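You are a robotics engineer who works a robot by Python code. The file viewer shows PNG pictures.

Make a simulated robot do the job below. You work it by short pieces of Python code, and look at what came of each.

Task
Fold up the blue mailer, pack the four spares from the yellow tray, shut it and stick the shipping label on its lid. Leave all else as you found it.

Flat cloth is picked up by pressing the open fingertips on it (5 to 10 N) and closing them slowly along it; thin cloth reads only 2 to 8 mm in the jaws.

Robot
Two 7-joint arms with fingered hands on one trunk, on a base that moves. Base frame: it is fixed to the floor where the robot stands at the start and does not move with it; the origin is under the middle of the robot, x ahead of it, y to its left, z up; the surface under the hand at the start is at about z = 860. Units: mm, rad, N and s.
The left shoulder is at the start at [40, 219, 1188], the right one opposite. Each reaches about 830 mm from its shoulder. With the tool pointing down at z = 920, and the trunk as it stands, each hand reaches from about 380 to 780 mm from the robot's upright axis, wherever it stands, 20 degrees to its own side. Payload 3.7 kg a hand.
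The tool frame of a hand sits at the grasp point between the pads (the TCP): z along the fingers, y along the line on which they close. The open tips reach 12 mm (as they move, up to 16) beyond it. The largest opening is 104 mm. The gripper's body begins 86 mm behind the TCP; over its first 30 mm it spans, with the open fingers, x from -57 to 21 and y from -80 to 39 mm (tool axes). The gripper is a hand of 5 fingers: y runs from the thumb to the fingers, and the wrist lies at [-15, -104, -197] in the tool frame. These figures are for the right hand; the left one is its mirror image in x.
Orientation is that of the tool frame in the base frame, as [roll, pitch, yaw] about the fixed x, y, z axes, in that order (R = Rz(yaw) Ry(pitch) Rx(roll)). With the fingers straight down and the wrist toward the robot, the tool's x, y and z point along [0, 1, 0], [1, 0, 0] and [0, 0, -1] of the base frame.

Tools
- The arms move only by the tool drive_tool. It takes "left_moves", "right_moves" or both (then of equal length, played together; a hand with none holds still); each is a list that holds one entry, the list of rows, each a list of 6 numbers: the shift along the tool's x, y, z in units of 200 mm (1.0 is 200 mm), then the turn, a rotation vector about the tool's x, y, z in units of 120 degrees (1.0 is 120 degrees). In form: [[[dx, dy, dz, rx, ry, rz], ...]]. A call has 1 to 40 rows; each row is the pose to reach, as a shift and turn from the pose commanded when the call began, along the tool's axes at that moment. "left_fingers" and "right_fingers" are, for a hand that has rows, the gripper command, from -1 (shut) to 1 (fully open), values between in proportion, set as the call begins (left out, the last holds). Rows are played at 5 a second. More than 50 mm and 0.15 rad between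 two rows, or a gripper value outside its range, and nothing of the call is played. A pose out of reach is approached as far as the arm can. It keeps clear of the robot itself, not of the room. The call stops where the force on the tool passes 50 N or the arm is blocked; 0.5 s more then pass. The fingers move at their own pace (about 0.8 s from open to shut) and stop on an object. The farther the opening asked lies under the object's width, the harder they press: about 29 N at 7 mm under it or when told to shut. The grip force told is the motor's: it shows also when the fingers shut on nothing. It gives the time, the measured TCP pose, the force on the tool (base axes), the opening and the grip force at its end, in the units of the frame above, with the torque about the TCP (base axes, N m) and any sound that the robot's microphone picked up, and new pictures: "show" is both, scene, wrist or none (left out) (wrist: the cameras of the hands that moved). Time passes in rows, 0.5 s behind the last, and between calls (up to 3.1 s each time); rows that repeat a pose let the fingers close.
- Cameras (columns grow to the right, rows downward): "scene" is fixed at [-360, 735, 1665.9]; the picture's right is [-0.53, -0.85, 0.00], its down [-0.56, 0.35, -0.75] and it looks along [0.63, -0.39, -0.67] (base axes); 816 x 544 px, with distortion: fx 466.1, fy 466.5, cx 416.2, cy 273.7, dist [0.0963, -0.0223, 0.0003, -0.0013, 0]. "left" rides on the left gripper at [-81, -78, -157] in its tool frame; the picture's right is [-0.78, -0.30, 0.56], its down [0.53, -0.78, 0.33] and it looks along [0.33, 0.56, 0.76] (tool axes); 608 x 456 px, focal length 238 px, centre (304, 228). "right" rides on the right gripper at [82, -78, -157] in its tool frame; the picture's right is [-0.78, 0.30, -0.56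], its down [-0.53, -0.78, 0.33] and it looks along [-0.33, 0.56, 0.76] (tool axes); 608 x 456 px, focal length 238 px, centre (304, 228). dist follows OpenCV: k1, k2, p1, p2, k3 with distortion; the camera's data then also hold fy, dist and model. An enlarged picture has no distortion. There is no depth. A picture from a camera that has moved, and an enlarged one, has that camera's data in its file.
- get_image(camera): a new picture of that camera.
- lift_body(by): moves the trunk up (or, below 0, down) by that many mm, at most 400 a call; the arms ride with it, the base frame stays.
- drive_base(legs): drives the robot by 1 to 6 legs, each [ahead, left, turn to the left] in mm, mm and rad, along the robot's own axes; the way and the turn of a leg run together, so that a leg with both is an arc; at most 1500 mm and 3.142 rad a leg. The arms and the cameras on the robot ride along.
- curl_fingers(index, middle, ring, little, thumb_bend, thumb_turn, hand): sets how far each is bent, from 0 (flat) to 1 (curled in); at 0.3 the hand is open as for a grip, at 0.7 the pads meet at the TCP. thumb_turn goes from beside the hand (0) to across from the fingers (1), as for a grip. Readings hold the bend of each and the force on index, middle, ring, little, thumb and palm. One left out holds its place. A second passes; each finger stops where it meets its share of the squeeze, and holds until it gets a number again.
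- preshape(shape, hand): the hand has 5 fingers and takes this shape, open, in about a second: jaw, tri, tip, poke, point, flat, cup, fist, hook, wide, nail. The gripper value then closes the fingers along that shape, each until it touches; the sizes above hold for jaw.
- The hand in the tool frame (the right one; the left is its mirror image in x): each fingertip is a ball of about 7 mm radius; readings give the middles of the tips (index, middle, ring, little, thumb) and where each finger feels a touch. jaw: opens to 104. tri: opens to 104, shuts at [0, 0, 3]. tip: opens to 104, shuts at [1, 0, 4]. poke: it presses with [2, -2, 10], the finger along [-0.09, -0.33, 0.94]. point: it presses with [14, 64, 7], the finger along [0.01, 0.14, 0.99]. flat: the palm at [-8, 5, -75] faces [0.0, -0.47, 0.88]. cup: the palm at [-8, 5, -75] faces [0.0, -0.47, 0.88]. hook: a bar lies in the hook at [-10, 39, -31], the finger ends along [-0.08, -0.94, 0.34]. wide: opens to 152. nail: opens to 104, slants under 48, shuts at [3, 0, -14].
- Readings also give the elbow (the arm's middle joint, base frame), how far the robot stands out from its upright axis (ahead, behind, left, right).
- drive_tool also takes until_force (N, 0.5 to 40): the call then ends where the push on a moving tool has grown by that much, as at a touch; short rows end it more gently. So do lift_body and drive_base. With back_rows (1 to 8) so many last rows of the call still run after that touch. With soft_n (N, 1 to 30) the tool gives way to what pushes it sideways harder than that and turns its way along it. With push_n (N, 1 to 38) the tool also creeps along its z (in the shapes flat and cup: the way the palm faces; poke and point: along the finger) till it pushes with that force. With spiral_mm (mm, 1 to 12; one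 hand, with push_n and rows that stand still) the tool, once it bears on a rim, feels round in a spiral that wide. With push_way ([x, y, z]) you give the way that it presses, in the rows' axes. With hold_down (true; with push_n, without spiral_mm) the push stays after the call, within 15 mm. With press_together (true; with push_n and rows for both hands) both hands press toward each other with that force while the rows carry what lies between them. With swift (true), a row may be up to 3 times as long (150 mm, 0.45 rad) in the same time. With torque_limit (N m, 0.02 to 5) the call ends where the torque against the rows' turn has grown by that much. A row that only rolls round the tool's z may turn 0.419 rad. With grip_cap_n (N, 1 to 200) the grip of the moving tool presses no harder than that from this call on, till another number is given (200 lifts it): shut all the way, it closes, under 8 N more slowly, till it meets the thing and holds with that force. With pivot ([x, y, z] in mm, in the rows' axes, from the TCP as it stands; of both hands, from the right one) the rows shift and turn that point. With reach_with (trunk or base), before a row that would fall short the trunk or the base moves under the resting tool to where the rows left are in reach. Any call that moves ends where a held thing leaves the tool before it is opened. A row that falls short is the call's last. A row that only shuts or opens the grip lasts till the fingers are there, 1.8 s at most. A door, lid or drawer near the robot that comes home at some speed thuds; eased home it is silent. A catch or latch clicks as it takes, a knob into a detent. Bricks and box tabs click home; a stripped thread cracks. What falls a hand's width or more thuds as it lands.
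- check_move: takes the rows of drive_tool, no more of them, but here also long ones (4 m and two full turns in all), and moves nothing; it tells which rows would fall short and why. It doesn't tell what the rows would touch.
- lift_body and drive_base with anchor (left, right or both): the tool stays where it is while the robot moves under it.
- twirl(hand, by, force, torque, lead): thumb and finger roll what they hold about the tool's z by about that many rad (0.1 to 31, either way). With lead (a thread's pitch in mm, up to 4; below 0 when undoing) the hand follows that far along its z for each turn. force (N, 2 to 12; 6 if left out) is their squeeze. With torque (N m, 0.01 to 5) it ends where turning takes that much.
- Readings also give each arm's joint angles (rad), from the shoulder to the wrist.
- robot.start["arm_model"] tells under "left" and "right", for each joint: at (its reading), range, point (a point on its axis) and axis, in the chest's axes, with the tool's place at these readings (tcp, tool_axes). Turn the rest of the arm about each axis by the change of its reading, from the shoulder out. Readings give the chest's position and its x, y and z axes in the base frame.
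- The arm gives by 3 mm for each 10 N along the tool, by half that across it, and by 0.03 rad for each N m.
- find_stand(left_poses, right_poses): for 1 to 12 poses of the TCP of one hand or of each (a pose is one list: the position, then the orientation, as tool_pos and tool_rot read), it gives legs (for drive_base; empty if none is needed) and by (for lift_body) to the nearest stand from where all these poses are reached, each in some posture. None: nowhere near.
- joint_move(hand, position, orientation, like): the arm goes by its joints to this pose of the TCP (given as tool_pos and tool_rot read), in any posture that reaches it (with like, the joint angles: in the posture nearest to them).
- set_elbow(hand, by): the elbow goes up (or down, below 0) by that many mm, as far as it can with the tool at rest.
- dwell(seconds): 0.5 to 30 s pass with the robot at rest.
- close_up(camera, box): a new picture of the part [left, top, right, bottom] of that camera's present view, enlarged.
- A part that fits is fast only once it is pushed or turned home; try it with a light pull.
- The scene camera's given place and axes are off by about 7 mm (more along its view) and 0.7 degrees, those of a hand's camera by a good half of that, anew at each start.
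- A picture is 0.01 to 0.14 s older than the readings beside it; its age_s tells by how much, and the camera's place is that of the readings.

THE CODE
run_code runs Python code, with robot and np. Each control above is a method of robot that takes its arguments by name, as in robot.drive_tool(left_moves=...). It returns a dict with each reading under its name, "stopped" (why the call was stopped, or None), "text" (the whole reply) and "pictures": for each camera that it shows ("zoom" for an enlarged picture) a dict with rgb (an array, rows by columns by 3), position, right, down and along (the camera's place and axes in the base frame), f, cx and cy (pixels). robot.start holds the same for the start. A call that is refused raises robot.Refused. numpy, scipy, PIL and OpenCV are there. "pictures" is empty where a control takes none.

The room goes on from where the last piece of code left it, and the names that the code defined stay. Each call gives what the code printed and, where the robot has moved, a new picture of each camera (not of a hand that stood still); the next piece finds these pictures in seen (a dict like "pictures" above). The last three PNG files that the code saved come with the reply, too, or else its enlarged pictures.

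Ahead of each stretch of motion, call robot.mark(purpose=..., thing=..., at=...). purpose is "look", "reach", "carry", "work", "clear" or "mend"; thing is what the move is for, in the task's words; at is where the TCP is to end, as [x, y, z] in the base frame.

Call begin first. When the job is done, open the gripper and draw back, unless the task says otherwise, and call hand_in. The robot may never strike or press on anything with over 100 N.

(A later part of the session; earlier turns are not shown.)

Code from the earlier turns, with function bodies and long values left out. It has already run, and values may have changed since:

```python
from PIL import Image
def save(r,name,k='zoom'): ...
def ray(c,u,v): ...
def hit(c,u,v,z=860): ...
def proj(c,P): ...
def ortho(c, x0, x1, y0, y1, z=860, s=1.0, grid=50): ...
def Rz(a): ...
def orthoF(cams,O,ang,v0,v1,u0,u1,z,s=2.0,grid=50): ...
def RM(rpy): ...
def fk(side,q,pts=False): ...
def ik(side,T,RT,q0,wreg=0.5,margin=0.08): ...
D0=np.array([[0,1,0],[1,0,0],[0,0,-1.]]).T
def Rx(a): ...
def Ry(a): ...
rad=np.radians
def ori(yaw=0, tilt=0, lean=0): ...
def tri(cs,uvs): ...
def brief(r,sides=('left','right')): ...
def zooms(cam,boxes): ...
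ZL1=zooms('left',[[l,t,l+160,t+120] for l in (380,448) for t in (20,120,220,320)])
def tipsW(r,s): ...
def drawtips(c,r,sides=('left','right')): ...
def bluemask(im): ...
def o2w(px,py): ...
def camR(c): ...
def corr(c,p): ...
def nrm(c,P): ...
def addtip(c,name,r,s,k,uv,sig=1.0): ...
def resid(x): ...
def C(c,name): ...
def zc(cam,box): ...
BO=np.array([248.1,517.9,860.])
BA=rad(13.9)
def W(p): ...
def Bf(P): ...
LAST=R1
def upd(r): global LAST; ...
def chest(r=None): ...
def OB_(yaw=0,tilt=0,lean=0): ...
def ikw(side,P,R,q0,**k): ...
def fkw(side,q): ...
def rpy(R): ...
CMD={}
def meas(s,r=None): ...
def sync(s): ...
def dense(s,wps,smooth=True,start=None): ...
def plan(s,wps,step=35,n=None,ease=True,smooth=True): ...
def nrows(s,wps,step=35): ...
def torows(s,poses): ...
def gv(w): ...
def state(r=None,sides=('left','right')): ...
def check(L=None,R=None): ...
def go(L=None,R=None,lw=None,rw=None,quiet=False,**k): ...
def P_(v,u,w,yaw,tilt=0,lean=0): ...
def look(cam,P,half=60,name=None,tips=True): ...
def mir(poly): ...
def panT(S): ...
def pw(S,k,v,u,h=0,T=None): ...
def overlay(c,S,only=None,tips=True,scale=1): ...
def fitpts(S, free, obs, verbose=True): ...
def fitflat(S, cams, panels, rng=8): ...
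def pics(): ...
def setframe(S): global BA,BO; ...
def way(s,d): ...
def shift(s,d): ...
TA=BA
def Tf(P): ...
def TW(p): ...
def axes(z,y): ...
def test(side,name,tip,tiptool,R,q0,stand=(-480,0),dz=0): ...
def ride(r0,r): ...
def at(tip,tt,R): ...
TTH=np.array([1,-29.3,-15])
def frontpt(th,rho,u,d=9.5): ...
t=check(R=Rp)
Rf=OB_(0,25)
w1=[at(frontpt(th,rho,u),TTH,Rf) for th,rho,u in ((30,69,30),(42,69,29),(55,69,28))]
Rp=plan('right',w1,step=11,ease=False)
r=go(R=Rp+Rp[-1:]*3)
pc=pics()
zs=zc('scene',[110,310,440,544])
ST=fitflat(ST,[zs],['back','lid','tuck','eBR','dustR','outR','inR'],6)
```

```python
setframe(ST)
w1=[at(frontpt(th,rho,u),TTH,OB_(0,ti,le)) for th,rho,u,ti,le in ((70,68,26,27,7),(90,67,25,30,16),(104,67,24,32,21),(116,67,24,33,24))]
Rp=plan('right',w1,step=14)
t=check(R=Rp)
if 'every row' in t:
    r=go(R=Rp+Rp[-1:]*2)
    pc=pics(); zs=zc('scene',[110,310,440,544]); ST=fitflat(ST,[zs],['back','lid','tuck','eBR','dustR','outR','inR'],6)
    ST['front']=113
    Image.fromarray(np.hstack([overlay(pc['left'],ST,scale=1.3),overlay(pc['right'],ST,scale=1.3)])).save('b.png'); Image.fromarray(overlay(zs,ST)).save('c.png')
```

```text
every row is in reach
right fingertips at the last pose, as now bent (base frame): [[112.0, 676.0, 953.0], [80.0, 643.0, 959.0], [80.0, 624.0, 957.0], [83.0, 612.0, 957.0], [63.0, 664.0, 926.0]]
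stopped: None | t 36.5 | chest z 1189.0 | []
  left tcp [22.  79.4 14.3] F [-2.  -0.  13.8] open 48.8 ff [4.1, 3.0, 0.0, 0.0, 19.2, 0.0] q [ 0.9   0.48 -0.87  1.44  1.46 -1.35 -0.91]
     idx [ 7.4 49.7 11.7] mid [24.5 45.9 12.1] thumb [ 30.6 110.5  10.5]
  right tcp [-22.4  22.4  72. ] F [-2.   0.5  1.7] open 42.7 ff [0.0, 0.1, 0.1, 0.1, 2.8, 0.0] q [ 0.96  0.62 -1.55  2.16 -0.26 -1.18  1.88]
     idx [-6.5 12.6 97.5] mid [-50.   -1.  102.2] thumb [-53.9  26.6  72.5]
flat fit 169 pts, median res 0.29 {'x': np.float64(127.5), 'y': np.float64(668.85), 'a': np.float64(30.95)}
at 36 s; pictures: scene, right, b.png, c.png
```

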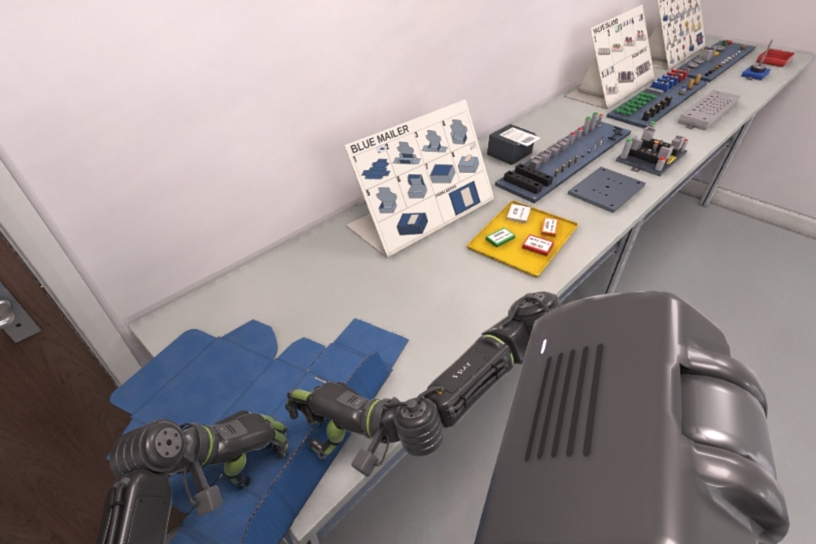

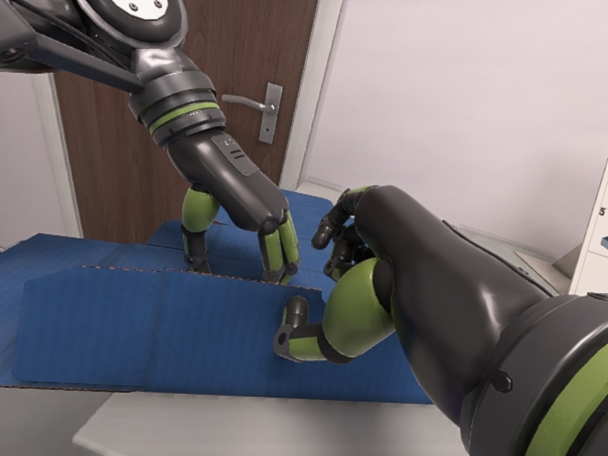

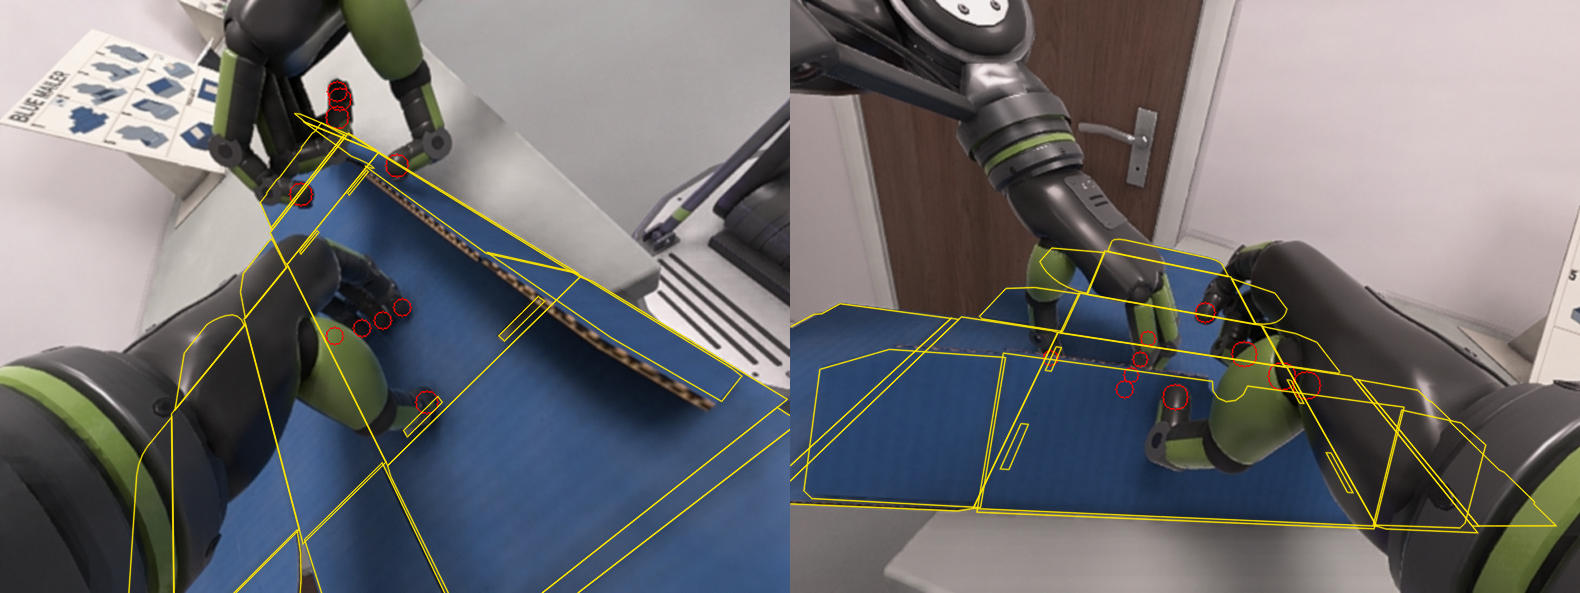

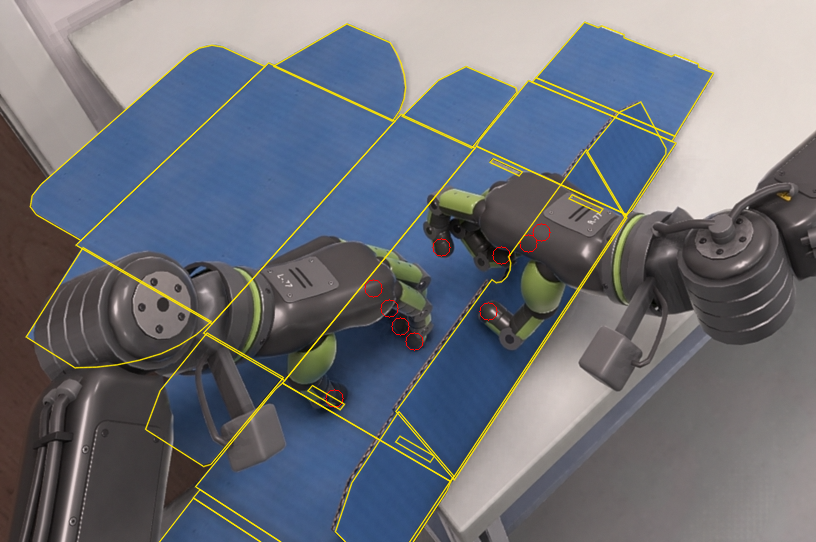

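```python
setframe(ST)
robot.mark(purpose='clear',thing='front wall of the blue mailer',at=at(frontpt(78,70,22),TTH,OB_(0,30,20))[0].tolist())
w1=[at(frontpt(th,rho,u),TTH,OB_(0,ti,le)) for th,rho,u,ti,le in ((100,68,26,32,23),(78,70,24,30,20))]
Rp=plan('right',w1,step=12)
r=go(R=Rp+Rp[-1:]*1)
pc=pics(); zs=zc('scene',[110,310,440,544]); ST=fitflat(ST,[zs],['back','lid','tuck','eBR','dustR','outR','inR'],6)
ST['front']=90
Image.fromarray(np.hstack([overlay(pc['left'],ST,scale=1.3),overlay(pc['right'],ST,scale=1.3)])).save('b.png'); Image.fromarray(overlay(zs,ST)).save('c.png')
```

```text
stopped: None | t 38.7 | chest z 1189.0 | []
  left tcp [21.3 78.3 14.6] F [-2.4 -1.7 14.5] open 50.9 ff [2.8, 4.6, 0.0, 0.0, 17.7, 0.0] q [ 0.9   0.48 -0.88  1.44  1.46 -1.35 -0.91]
     idx [ 5.8 48.4 11.5] mid [23.3 44.9 11.1] thumb [ 31.  109.8  11.2]
  right tcp [-67.   23.9  67.1] F [0.3 0.4 0.5] open 42.3 ff [0.0, 0.0, 0.0, 0.0, 0.5, 0.1] q [ 0.97  0.67 -1.6   2.3  -0.21 -1.24  1.8 ]
     idx [-49.7  16.2  92.4] mid [-92.6   2.2 100.2] thumb [-100.1   25.4   66.6]
flat fit 166 pts, median res 0.29 {'x': np.float64(127.53), 'y': np.float64(668.82), 'a': np.float64(30.96)}
at 39 s; pictures: scene, right, b.png, c.png
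```

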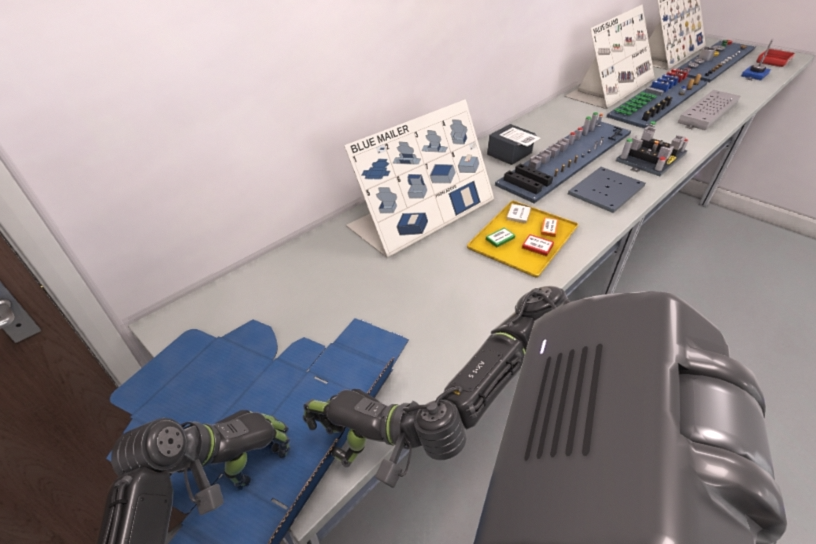

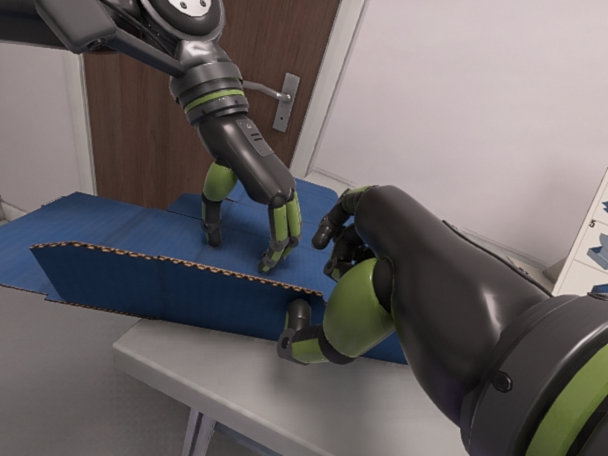

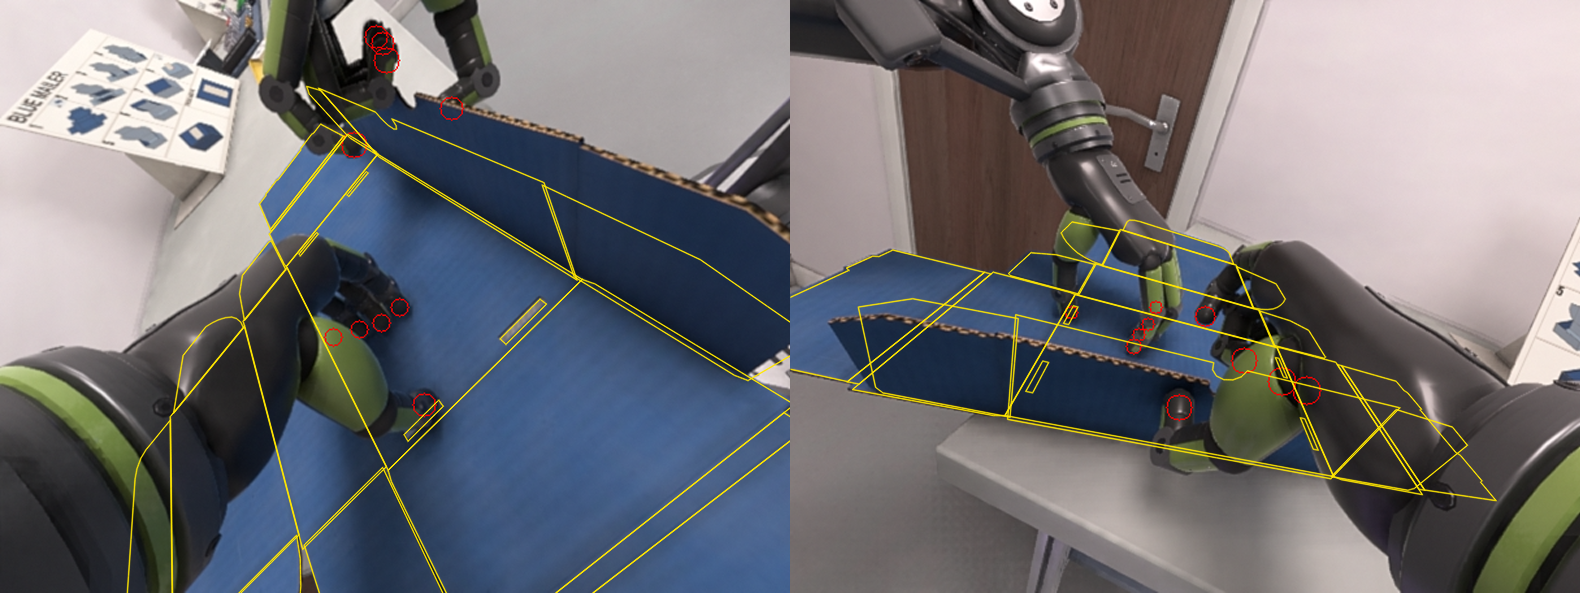

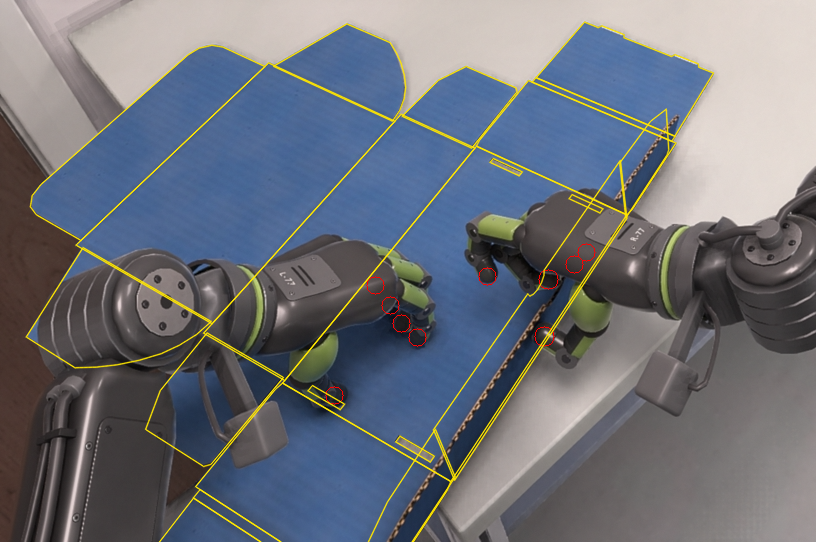

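```python
robot.mark(purpose='work',thing='fold the front wall of the blue mailer past upright',at=at(frontpt(143,66,24),TTH,OB_(0,42,42))[0].tolist())
w1=[at(frontpt(th,rho,u),TTH,OB_(0,ti,le)) for th,rho,u,ti,le in ((95,68,24,33,26),(112,67,24,36,32),(128,66,24,39,37),(143,66,24,42,42))]
Rp=plan('right',w1,step=16)
t=check(R=Rp)
if 'every row' in t:
    r=go(R=Rp+Rp[-1:]*2)
    pc=pics(); zs=zc('scene',[110,310,440,544]); ST=fitflat(ST,[zs],['back','lid','tuck','eBR','dustR','outR','inR'],6)
    ST['front']=143
    Image.fromarray(np.hstack([overlay(pc['left'],ST,scale=1.3),overlay(pc['right'],ST,scale=1.3)])).save('b.png'); Image.fromarray(overlay(zs,ST)).save('c.png')
```

```text
every row is in reach
right fingertips at the last pose, as now bent (base frame): [[140.0, 676.0, 937.0], [107.0, 644.0, 933.0], [105.0, 627.0, 924.0], [108.0, 615.0, 920.0], [90.0, 675.0, 909.0]]
stopped: None | t 42.0 | chest z 1189.2 | []
  left tcp [21.4 78.2 14.7] F [ 1.4 -4.3 12.8] open 51.1 ff [0.0, 5.1, 0.0, 0.1, 17.3, 0.0] q [ 0.9   0.48 -0.88  1.44  1.45 -1.35 -0.92]
     idx [ 5.8 50.1 12.5] mid [23.5 43.1 11.9] thumb [ 31.  109.7  11.4]
  right tcp [ 0.  16.6 60. ] F [-6.   0.5  8.8] open 41.8 ff [0.1, 0.0, 0.0, 3.4, 7.6, 0.0] q [ 0.76  0.62 -1.44  2.   -0.6  -0.95  2.28]
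     idx [11.6 -2.  82.9] mid [-32.9 -11.8  78.1] thumb [-30.5  23.6  55.6]
flat fit 165 pts, median res 0.29 {'x': np.float64(127.71), 'y': np.float64(669.08), 'a': np.float64(31.0)}
at 42 s; pictures: scene, right, b.png, c.png
```

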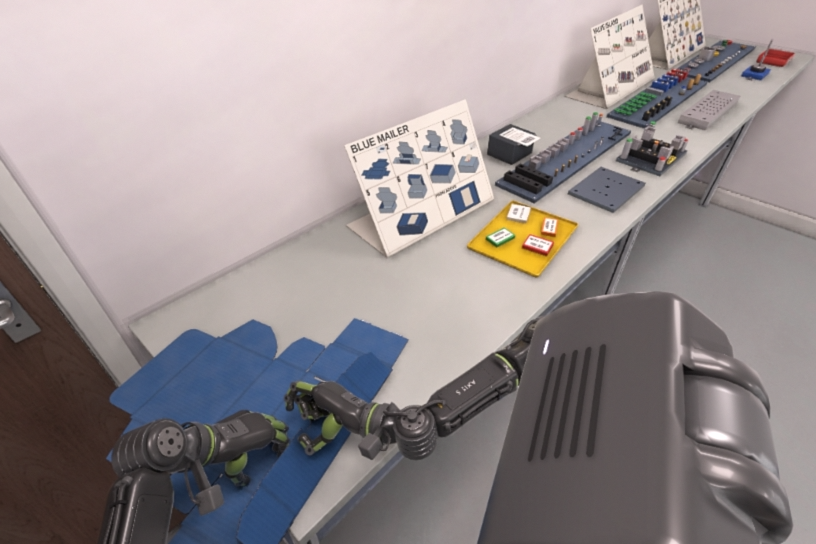

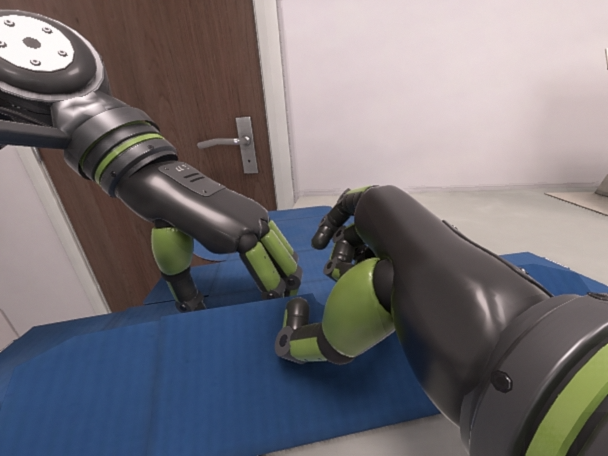

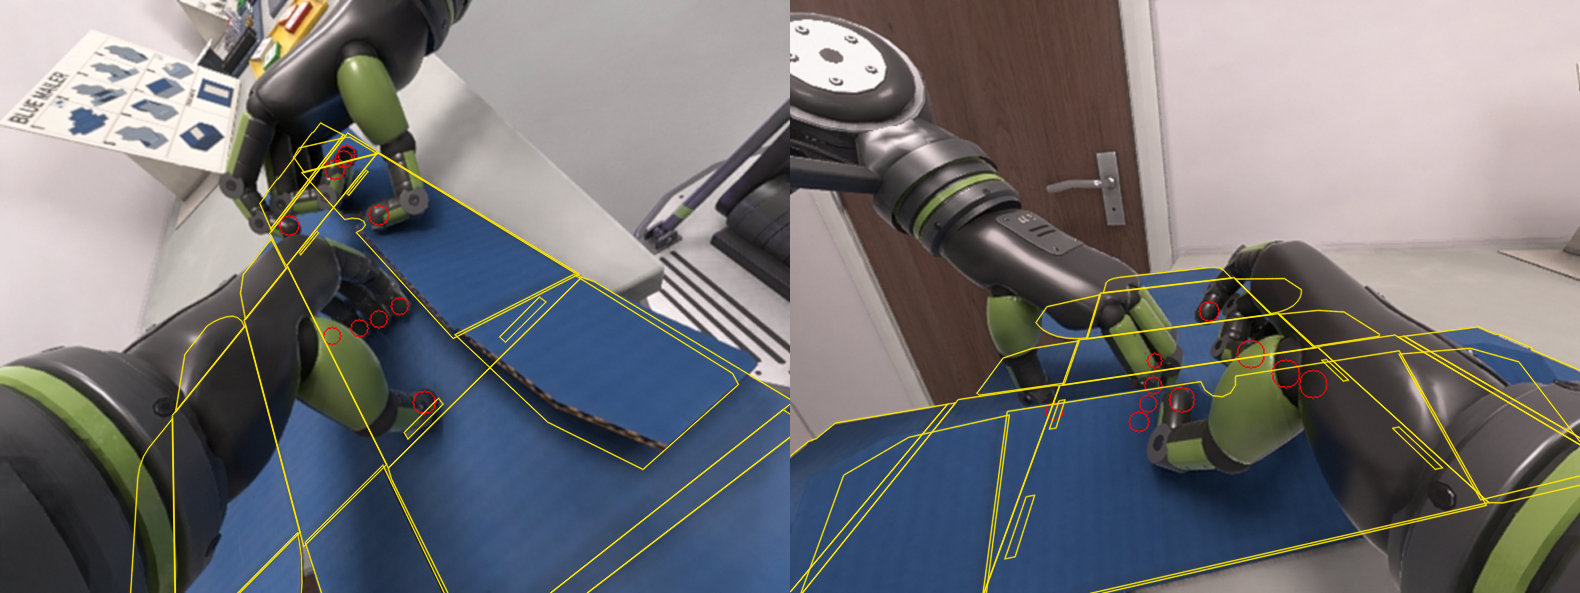

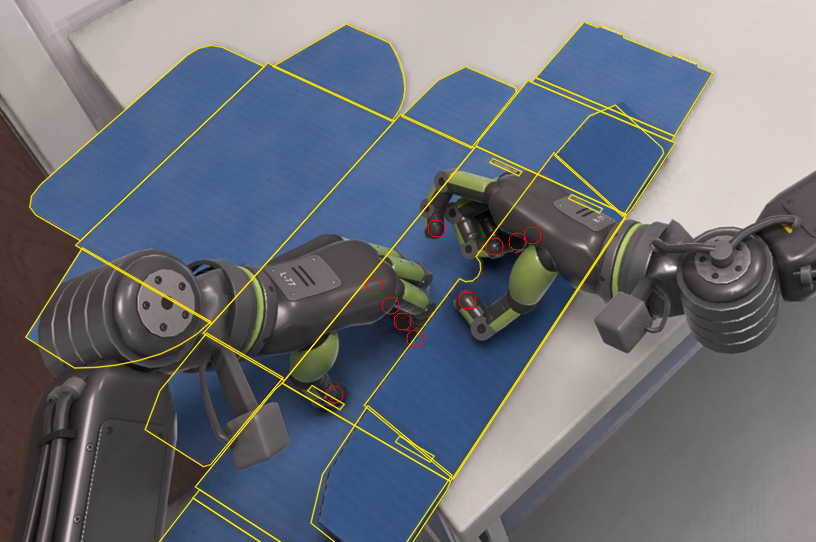

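```python
setframe(ST)
w1=[at(frontpt(th,rho,u),TTH,OB_(0,ti,le)) for th,rho,u,ti,le in ((125,68,23,39,37),(100,70,20,32,26),(78,74,14,24,14))]
robot.mark(purpose='clear',thing='front wall of the blue mailer',at=w1[-1][0].tolist())
Rp=plan('right',w1,step=24)
r=go(R=Rp)
pc=pics(); zs=zc('scene',[110,310,440,544]); ST=fitflat(ST,[zs],['back','lid','tuck','eBR','dustR','outR','inR'],6)
ST['front']=90
def show3(S=None,zs=None,sc=1.3):
    global pc
    S=S or ST; pc=pics()
    Image.fromarray(np.hstack([overlay(pc['left'],S,scale=sc),overlay(pc['right'],S,scale=sc)])).save('b.png')
    if zs is not None: Image.fromarray(overlay(zs,S)).save('c.png')
show3(ST,zs)
```

```text
stopped: None | t 44.5 | chest z 1188.3 | []
  left tcp [21.1 77.9 14.9] F [-0.7 -2.4 16.1] open 49.8 ff [1.8, 6.4, 0.2, 0.0, 17.2, 0.0] q [ 0.9   0.48 -0.87  1.44  1.46 -1.35 -0.91]
     idx [ 5.9 48.5 12.3] mid [23.1 42.8 12.4] thumb [ 30.4 109.8  10.4]
  right tcp [-66.8  14.7  71.3] F [ 0.5  0.1 -0.6] open 41.9 ff [0.0, 0.0, 0.0, 0.0, 0.0, 0.1] q [ 1.09  0.67 -1.6   2.3   0.01 -1.27  1.67]
     idx [-46.8  10.3  95.4] mid [-88.2  -4.  108.9] thumb [-99.1  15.4  73.3]
flat fit 165 pts, median res 0.3 {'x': np.float64(127.7), 'y': np.float64(669.03), 'a': np.float64(31.02)}
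at 44 s; pictures: scene, right, b.png, c.png
```

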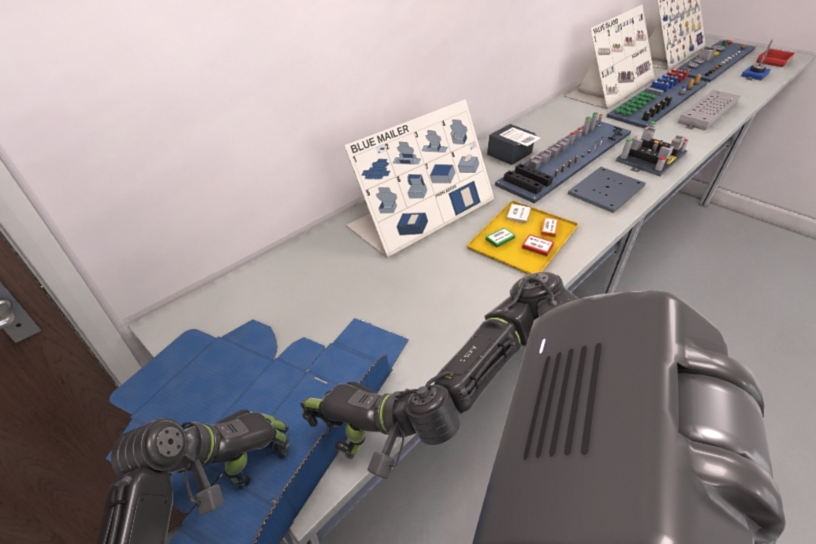

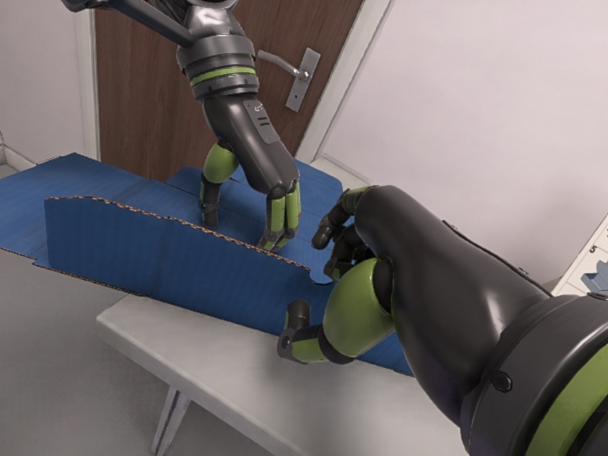

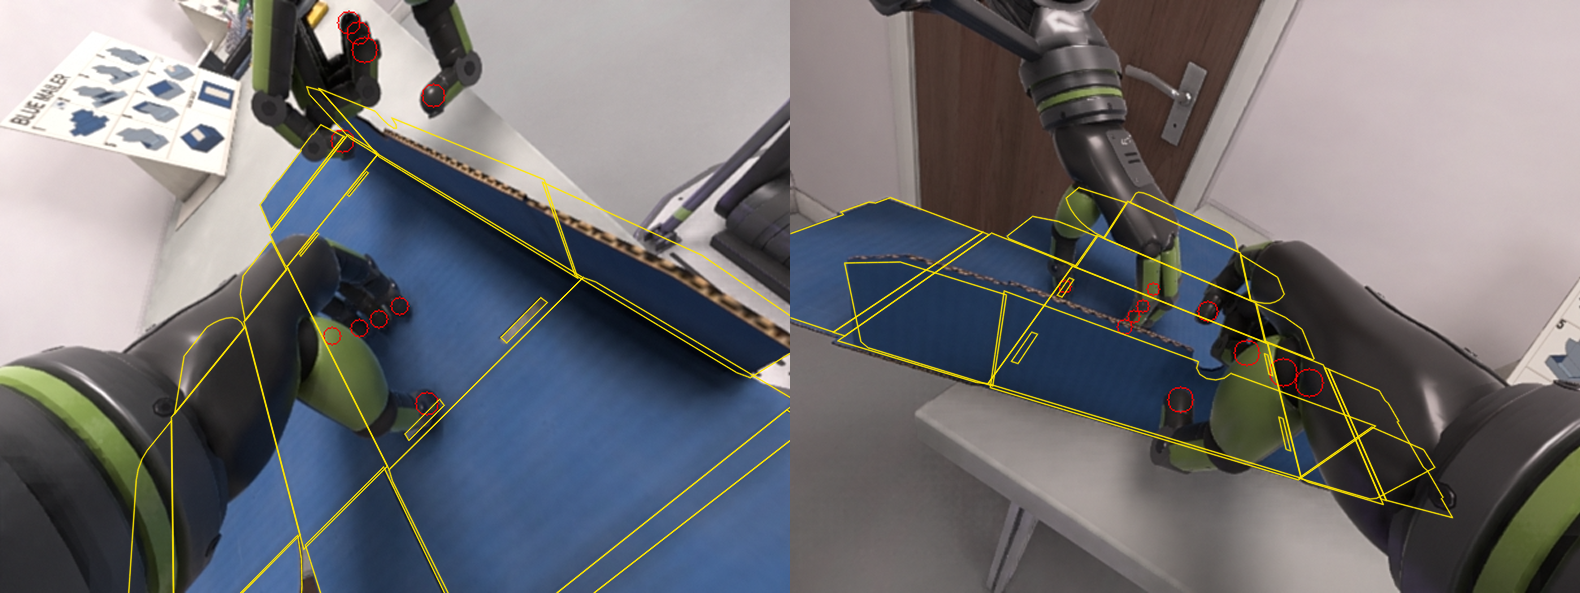

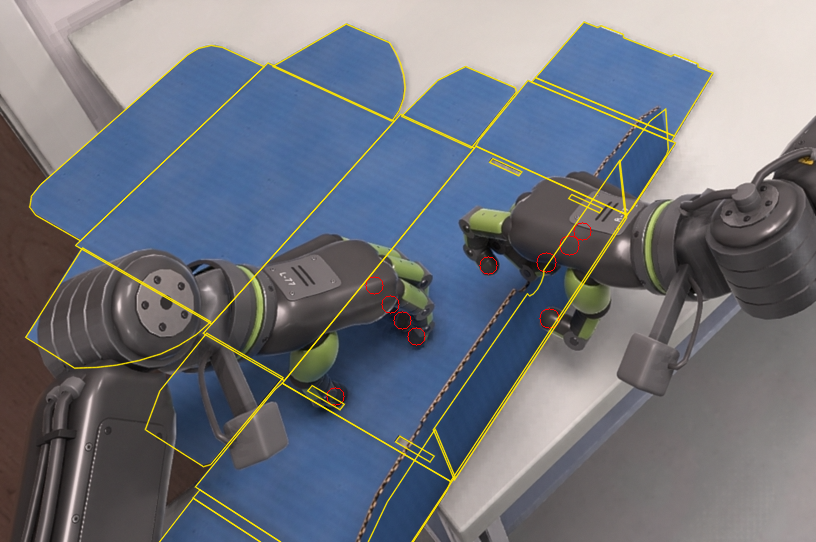

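```python
ST['front']=99; setframe(ST)
print('robot in box frame',Bf([*LAST['robot x, y, heading'][:2],0]),np.degrees(LAST['robot x, y, heading'][2]-BA),'box in table',Tf(BO),np.degrees(BA-TA))
FV=np.array([0,.88,.47]); FV/=np.linalg.norm(FV); NV=np.array([0,-FV[2],FV[1]])
def flatR(f,n):
    # flat hand: fingers along f, palm facing n (box frame) -> world rotation
    f=np.array(f,float); f/=np.linalg.norm(f); n=np.array(n,float); n-=f*(n@f); n/=np.linalg.norm(n)
    return Rz(BA)@np.array([np.cross(f,n),f,n]).T@np.array([np.cross(FV,NV),FV,NV])
def backn(th): t=rad(th); return np.array([-np.sin(t),0,np.cos(t)])
def backpt(th,rho,u,d=9.5):
    t=rad(th); return np.array([76.3+rho*np.cos(t),u,1.3+rho*np.sin(t)])-d*backn(th)
def testw(side,name,pose,q0,dz=0):
    c,A=chest(); c=c+[0,0,dz]
    q,e1,e2=ik(side,A.T@(pose[0]-c),A.T@pose[1],np.array(q0),wreg=.2,margin=.04); P=fk(side,q,True)[2]
    print(side,name,np.round(q,2),'err',round(e1,1),round(e2,2),'elbow',np.round(Bf(c+A@P[3])),'wrist',np.round(Bf(c+A@P[5]))); return q
TI=np.array([-14,104,-20.])
for dz in (0,-80):
    print(dz); q=np.array([.5,.7,-.6,1.5,1.5,-.8,.3])
    for th,roll in ((-5,35),(20,45),(55,70),(90,100),(138,143)):
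        q=testw('left',th,at(backpt(th,70,105),TI,flatR(np.array([0.05,-1,0])+0.18*backn(th),backn(roll))),q,dz)
    q=np.array(LAST['right_joint angles'])
    for yaw,ti in ((0,4),(10,4)): q=testw('right','H1',at((-30,92,11),(6,59,3),OB_(yaw,ti)),q,dz)
    q=testw('right','H2',P_(0,-35,13,0),q,dz)
```

```text
robot in box frame [-474.57384324  142.01381888 -860.        ] -15.604262545334755 box in table [-80.57163617 175.63368157   0.        ] 17.1168272343539
0
left -5 [ 0.74  0.25  0.04  0.13  2.06 -1.89  0.36] err 39.3 0.19 elbow [-142.  359.  116.] wrist [ 75. 375. -80.]
left 20 [ 0.81  0.28 -0.16  0.13  2.16 -1.94  0.24] err 41.5 0.2 elbow [-128.  362.  134.] wrist [103. 379. -47.]
left 55 [ 0.96  0.36 -1.14  0.14  2.82 -1.97 -0.21] err 33.5 0.15 elbow [-107.  363.  164.] wrist [143. 379.  11.]
left 90 [ 1.08  0.35 -1.39  0.13  2.76 -1.97 -0.7 ] err 7.3 0.03 elbow [-93. 355. 189.] wrist [171. 366.  61.]
left 138 [ 1.    0.84 -1.31  1.18  2.45 -1.22 -1.  ] err 0.0 0.0 elbow [-132.  505.  211.] wrist [107. 361. 119.]
right H1 [ 1.13  0.28 -1.62  2.05  0.4  -1.56  1.49] err 0.0 0.0 elbow [-245. -220.  195.] wrist [-207.   71.  199.]
right H1 [ 1.16  0.37 -1.64  2.08  0.44 -1.37  1.34] err 0.0 0.0 elbow [-256. -248.  208.] wrist [-201.   41.  199.]
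right H2 [ 1.24  0.52 -1.54  1.8   0.68 -1.19  1.15] err 0.0 0.0 elbow [-275. -287.  236.] wrist [-105.  -50.  210.]
-80
left -5 [ 0.85  0.25  0.02  0.13  2.1  -1.96  0.45] err 13.8 0.07 elbow [-122.  353.   61.] wrist [ 115.  363. -112.]
left 20 [ 0.93  0.33 -0.81  0.16  2.82 -1.97  0.31] err 17.3 0.08 elbow [-110.  359.   78.] wrist [140. 367. -75.]
left 55 [ 1.04  0.41 -1.07  0.29  2.82 -1.97 -0.05] err 12.7 0.07 elbow [-96. 379. 107.] wrist [173. 368. -11.]
left 90 [ 1.08  0.56 -1.1   0.61  2.61 -1.83 -0.41] err 0.0 0.0 elbow [-96. 422. 126.] wrist [182. 362.  53.]
left 138 [ 0.96  0.89 -1.02  1.34  2.29 -1.31 -0.73] err 0.0 0.0 elbow [-140.  520.  135.] wrist [107. 361. 119.]
right H1 [ 1.28  0.26 -1.5   2.13  0.61 -1.69  1.47] err 0.0 0.0 elbow [-226. -219.  160.] wrist [-207.   71.  199.]
right H1 [ 1.29  0.36 -1.49  2.16  0.65 -1.51  1.3 ] err 0.0 0.0 elbow [-241. -248.  166.] wrist [-201.   41.  199.]
right H2 [ 1.33  0.53 -1.4   1.87  0.82 -1.35  1.07] err 0.0 0.0 elbow [-270. -291.  184.] wrist [-105.  -50.  210.]
at 44 s; pictures: none, as the robot has not moved
```

```python
def ptrR(head,pitch,roll=0):
    # straight finger: heading (deg in box frame, 0=+v, -90=-u), pitch down, palm down at roll 0
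    return Rz(BA)@Rz(rad(head))@Ry(rad(pitch))@Rx(rad(roll))@Ry(-np.arctan2(FV[2],FV[1]))@D0
print(np.round(Rz(-BA)@ptrR(-90,10)@FV,2),np.round(Rz(-BA)@ptrR(-90,10)@NV,2))
for dz in (0,-60):
    print(dz); q=np.array(LAST['left_joint angles'])
    for th,hd,pi in ((-5,-68,-5),(-5,-60,-5),(20,-72,-5),(55,-85,0),(90,-98,12),(138,-95,25)):
        q=testw('left',th,at(backpt(th,68,105),TI,ptrR(hd,pi)),q,dz)
    for p,hd,pi in (((90,175,40),-100,25),((25,77,40),-80,25),((-90,175,40),-70,25),((-25,77,40),-90,25),((0,250,-12),-85,0)):
        q=testw('left',p,at(p,TI,ptrR(hd,pi)),q,dz)
```

```text
[ 0.   -0.98 -0.17] [-0.    0.17 -0.98]
0
left -5 [ 0.42  0.48 -0.31  1.09  1.79 -0.88 -1.47] err 0.0 0.0 elbow [-210.  442.   78.] wrist [ 68. 367.  21.]
left -5 [ 0.3   0.5  -0.31  1.28  1.69 -0.68 -1.29] err 0.0 0.0 elbow [-239.  456.   66.] wrist [ 33. 355.  21.]
left 20 [ 0.49  0.5  -0.31  1.09  1.79 -0.98 -1.43] err 0.0 0.0 elbow [-194.  445.   90.] wrist [ 87. 372.  50.]
left 55 [ 0.67  0.55 -0.4   1.01  1.78 -1.23 -1.41] err 0.0 0.0 elbow [-156.  444.  126.] wrist [129. 374. 110.]
left 90 [ 0.84  0.58 -0.54  1.05  1.68 -1.45 -1.33] err 0.0 0.0 elbow [-127.  444.  161.] wrist [149. 348. 182.]
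left 138 [ 0.73  0.71 -0.59  1.51  1.5  -1.42 -0.95] err 0.0 0.0 elbow [-153.  487.  157.] wrist [ 80. 319. 220.]
left (90, 175, 40) [ 0.89  0.67 -0.59  1.04  1.55 -1.56 -1.37] err 0.0 0.0 elbow [-124.  466.  182.] wrist [156. 384. 206.]
left (25, 77, 40) [ 0.54  0.7  -0.5   1.78  1.25 -1.3  -0.56] err 0.0 0.0 elbow [-187.  493.  125.] wrist [ 16. 296. 206.]
left (-90, 175, 40) [ 0.05  1.44 -0.51  2.34  1.24 -0.65 -0.14] err 0.0 0.0 elbow [-274.  639.  279.] wrist [-137.  389.  206.]
left (-25, 77, 40) [ 0.64  0.84 -0.73  1.83  1.45 -1.19 -0.65] err 0.0 0.0 elbow [-176.  522.  161.] wrist [  4. 295. 206.]
left (0, 250, -12) [ 0.1   0.88 -0.24  1.31  2.11 -1.19 -1.67] err 0.0 0.0 elbow [-272.  565.  128.] wrist [  6. 519.  46.]
-60
left -5 [ 0.43  0.57 -0.32  1.29  1.73 -0.87 -1.23] err 0.0 0.0 elbow [-208.  466.   31.] wrist [ 68. 367.  21.]
left -5 [ 0.32  0.59 -0.32  1.47  1.57 -0.68 -1.01] err 0.0 0.0 elbow [-233.  479.   21.] wrist [ 33. 355.  21.]
left 20 [ 0.5   0.57 -0.31  1.27  1.73 -0.98 -1.22] err 0.0 0.0 elbow [-192.  464.   42.] wrist [ 87. 372.  50.]
left 55 [ 0.71  0.6  -0.38  1.16  1.76 -1.26 -1.24] err 0.0 0.0 elbow [-151.  458.   79.] wrist [129. 374. 110.]
left 90 [ 0.93  0.64 -0.59  1.15  1.75 -1.47 -1.2 ] err 0.0 0.0 elbow [-118.  458.  127.] wrist [149. 348. 182.]
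left 138 [ 0.87  0.77 -0.65  1.56  1.6  -1.46 -0.85] err 0.0 0.0 elbow [-137.  496.  130.] wrist [ 80. 319. 220.]
left (90, 175, 40) [ 1.    0.73 -0.65  1.11  1.64 -1.61 -1.26] err 0.0 0.0 elbow [-116.  478.  150.] wrist [156. 384. 206.]
left (25, 77, 40) [ 0.7   0.78 -0.58  1.84  1.36 -1.33 -0.44] err 0.0 0.0 elbow [-162.  506.  102.] wrist [ 16. 296. 206.]
left (-90, 175, 40) [ 0.5   1.57 -0.78  2.42  1.43 -0.69 -0.12] err 0.0 0.0 elbow [-273.  643.  264.] wrist [-137.  389.  206.]
left (-25, 77, 40) [ 0.9   0.94 -0.91  1.89  1.59 -1.16 -0.55] err 0.0 0.0 elbow [-154.  537.  155.] wrist [  4. 295. 206.]
left (0, 250, -12) [ 0.14  1.12 -0.4   1.48  2.34 -1.06 -1.63] err 0.0 0.0 elbow [-263.  603.  128.] wrist [  6. 519.  46.]
at 44 s; pictures: none, as the robot has not moved
```

```python
print('room corner (table frame)',np.round(Tf(hit(C(ZL1[0],'left')|{'f':238.,'cx':304.,'cy':228.},222,345,0))))
sync('left')
robot.mark(purpose='reach',thing='back wall of the blue mailer',at=W((85,285,75)).tolist())
first=[shift('left',(0,0,d)) for d in (3,8,15)]
c0=CMD['left']; CMD['left']=first[-1]
wl=[P_(28,95,55,-100,3),P_(55,190,80,-85,12),P_(88,300,62,-70,24)]
Lp=first+plan('left',wl,step=36); CMD['left']=c0
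wr=[P_(-72,18,100,0,20,10),P_(-86,70,114,3,8,0)]
Rp=[CMD['right']]*3+plan('right',wr,n=len(Lp)-3)
t=check(Lp,Rp)
if 'every row' in t:
    r=go(Lp,Rp)
    if r['stopped'] is None:
        r=upd(robot.preshape(shape='jaw',hand='right'))
        r=upd(robot.curl_fingers(hand='left',index=0.05,middle=0.9,ring=0.9,little=0.9,thumb_bend=0.65,thumb_turn=0.97))
        state(); print(r['left_fingertips'],r['right_fingertips'])
    zs=zc('scene',[60,300,440,544]); ST=fitflat(ST,[zs],['back','lid','tuck','eBR','dustR','outR','inR'],6); show3(ST,zs)
```

```text
room corner (table frame) [ 430. 1757. -860.]
every row is in reach
left fingertips at the last pose, as now bent (base frame): [[68.0, 949.0, 929.0], [79.0, 962.0, 929.0], [88.0, 975.0, 933.0], [95.0, 990.0, 944.0], [24.0, 992.0, 904.0]]
right fingertips at the last pose, as now bent (base frame): [[39.0, 701.0, 992.0], [15.0, 672.0, 1020.0], [20.0, 656.0, 1028.0], [24.0, 646.0, 1034.0], [-8.0, 669.0, 985.0]]
stopped: None | t 48.2 | chest z 1188.9 | []
  left tcp [ 87.4 301.8  59.8] F [-0.5  0.4  0.6] open 49.5 ff [0.0, 0.0, 0.1, 0.1, 0.1, 0.0] q [ 0.35  1.03 -0.29  1.61  1.88 -0.97 -0.99]
     idx [ 92.2 270.4  69.4] mid [108.4 276.6  68.7] thumb [ 77.7 329.3  44.4]
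  right tcp [-84.7  69.8 112.7] F [ 1.4 -0.5  0.4] open 41.9 ff [0.0, 0.1, 0.0, 0.0, 0.1, 0.0] q [ 1.35  0.34 -1.5   2.22  0.61 -1.64  1.47]
     idx [-58.7  72.5 130.6] mid [-93.3  60.3 158.1] thumb [-115.2   69.5  123.4]
stopped: None | t 50.5 | chest z 1188.9 | []
  left tcp [ 86.9 301.6  59.3] F [-0.3 -0.3 -0.3] open 85.5 ff [0.1, 0.0, 0.1, 0.1, 0.0, 0.0] q [ 0.35  1.03 -0.29  1.61  1.88 -0.97 -0.99]
     idx [102.3 230.4 104. ] mid [ 88.8 322.6  72.6] thumb [ 79.3 311.9  51.2]
  right tcp [-84.7  69.8 112.7] F [0.  0.2 1.1] open 101.6 ff [0.1, 0.0, 0.0, 0.1, 0.0, 0.0] q [ 1.35  0.34 -1.5   2.22  0.61 -1.64  1.47]
     idx [-26.4  79.2 118.5] mid [-25.   62.4 117.3] thumb [-143.8   66.9  102.3]
[[-9.9, 84.0, -12.6], [9.0, -12.3, -19.7], [23.8, -13.6, -20.3], [35.5, -9.2, -24.0], [-3.6, -14.4, 2.6]] [[6.6, 58.9, 2.5], [-10.3, 59.3, 3.7], [-28.6, 60.6, -0.3], [-41.3, 54.9, -17.6], [0.0, -60.1, 2.0]]
flat fit 143 pts, median res 0.29 {'x': np.float64(127.15), 'y': np.float64(669.43), 'a': np.float64(31.02)}
at 50 s; pictures: scene, right, left, b.png, c.png
```

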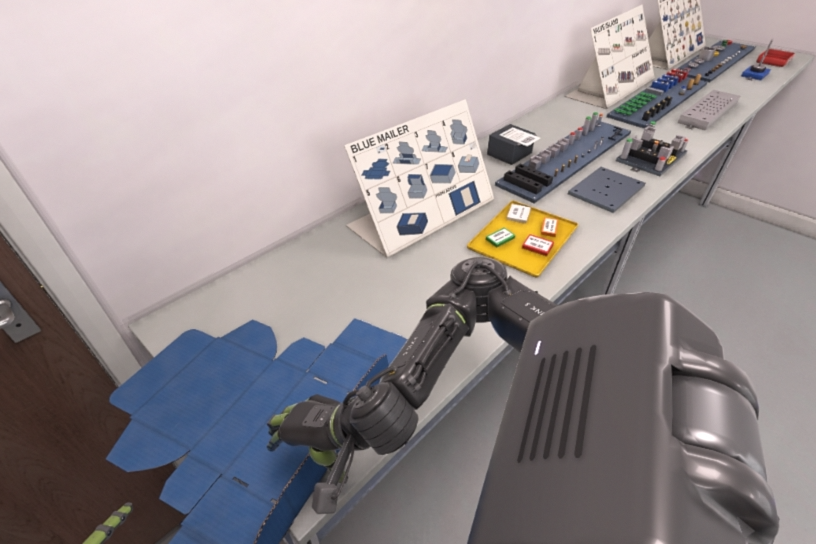

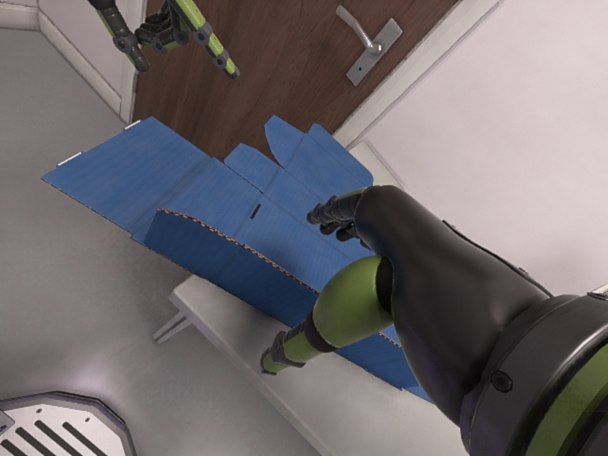

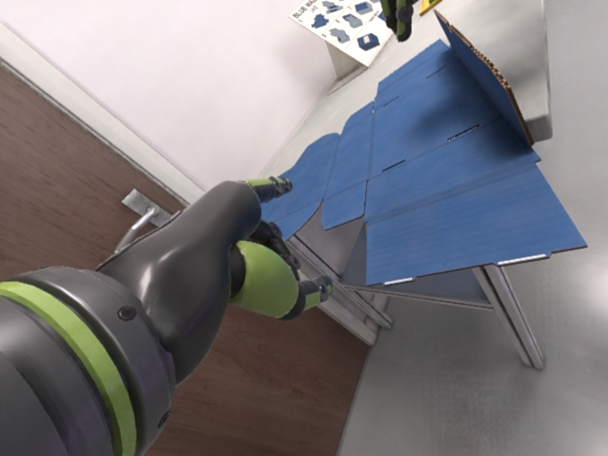

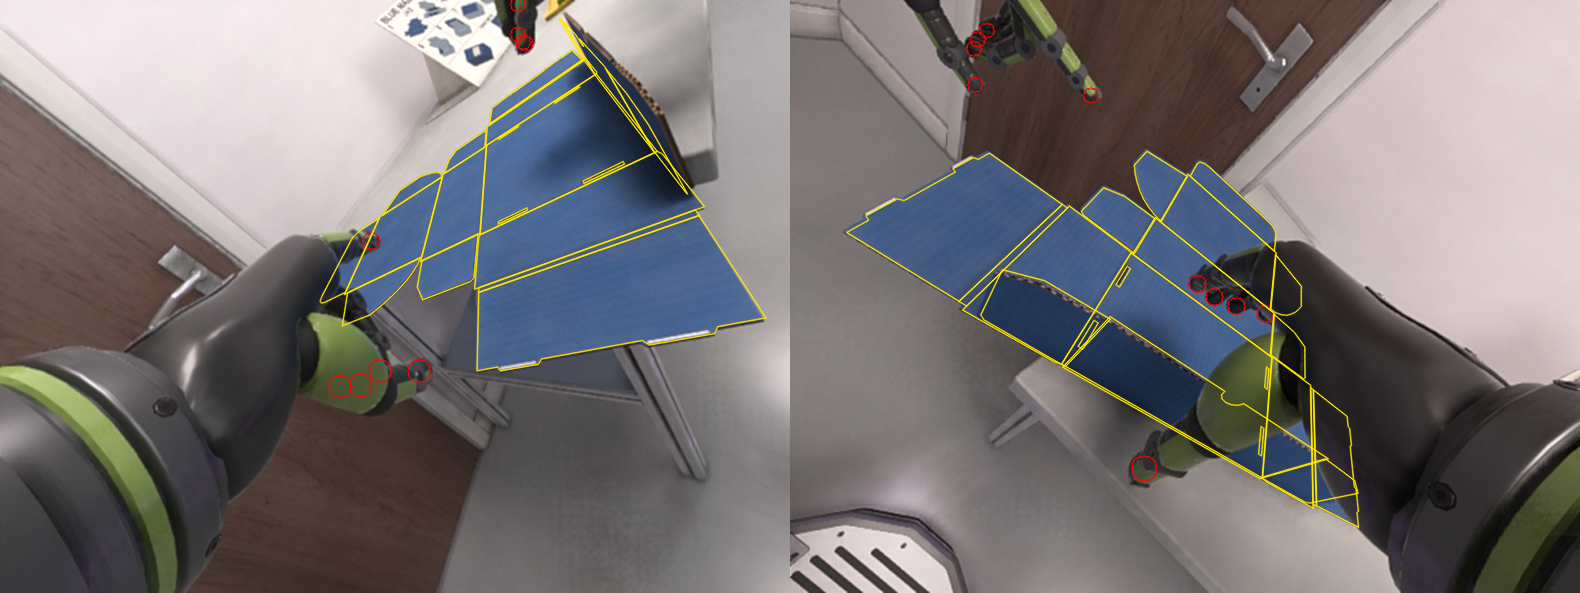

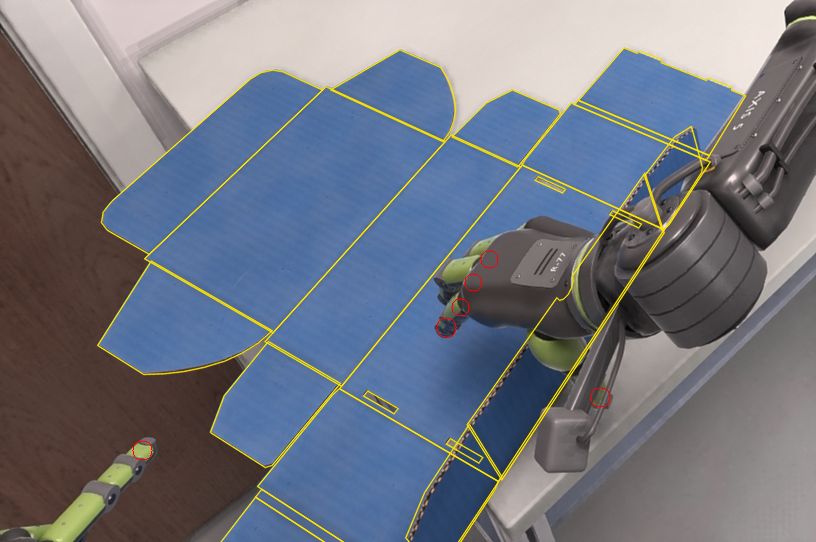

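```python
setframe(ST)
r=upd(robot.preshape(shape='flat',hand='left')); print(r['left_fingertips'],r['left_bend'])
robot.mark(purpose='reach',thing='hold the blue mailer floor down',at=at((-30,90,11),(6,59,3),OB_(3,4))[0].tolist())
wr=[at((-27,88,60),(6,59,3),OB_(3,5)),at((-30,90,16),(6,59,3),OB_(3,4))]
Rp=plan('right',wr,step=30); t=check(R=Rp)
r=go(R=Rp)
a=look('right',meas('left')[0],130,'a.png'); b=look('left',W((-70,80,50)),130,'b.png'); c=look('scene',W((-50,90,50)),130,'c.png')
```

```text
[[-11.2, 93.6, -20.6], [11.4, 102.6, -15.8], [31.8, 90.1, -15.7], [54.9, 66.9, -28.1], [-48.2, 53.4, -46.8]] [0.01, 0.03, 0.07, 0.15, 0.33, 0.18]
every row is in reach
right fingertips at the last pose, as now bent (base frame): [[55.0, 732.0, 876.0], [65.0, 718.0, 875.0], [75.0, 704.0, 879.0], [78.0, 689.0, 897.0], [-39.0, 661.0, 868.0]]
stopped: None | t 52.9 | chest z 1188.7 | []
  left tcp [ 87.2 301.1  59.4] F [-0.3 -0.3  0.2] open 0.1 ff [0.0, 0.1, 0.0, 0.0, 0.1, 0.0] q [ 0.35  1.03 -0.29  1.61  1.88 -0.97 -0.99]
     idx [103.  224.9 115.7] mid [128.5 220.6 118.5] thumb [ 61.1 256.6 124.5]
  right tcp [-87.9  82.5  15.7] F [ 0.4 -0.3 -0.1] open 101.6 ff [0.1, 0.0, 0.1, 0.2, 0.1, 0.0] q [ 1.2   0.31 -1.67  2.09  0.44 -1.5   1.5 ]
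     idx [-29.4  91.9  17.4] mid [-28.1  75.1  16.2] thumb [-147.7   79.6    9.4]
at 53 s; pictures: scene, right, left, a.png, b.png, c.png
```

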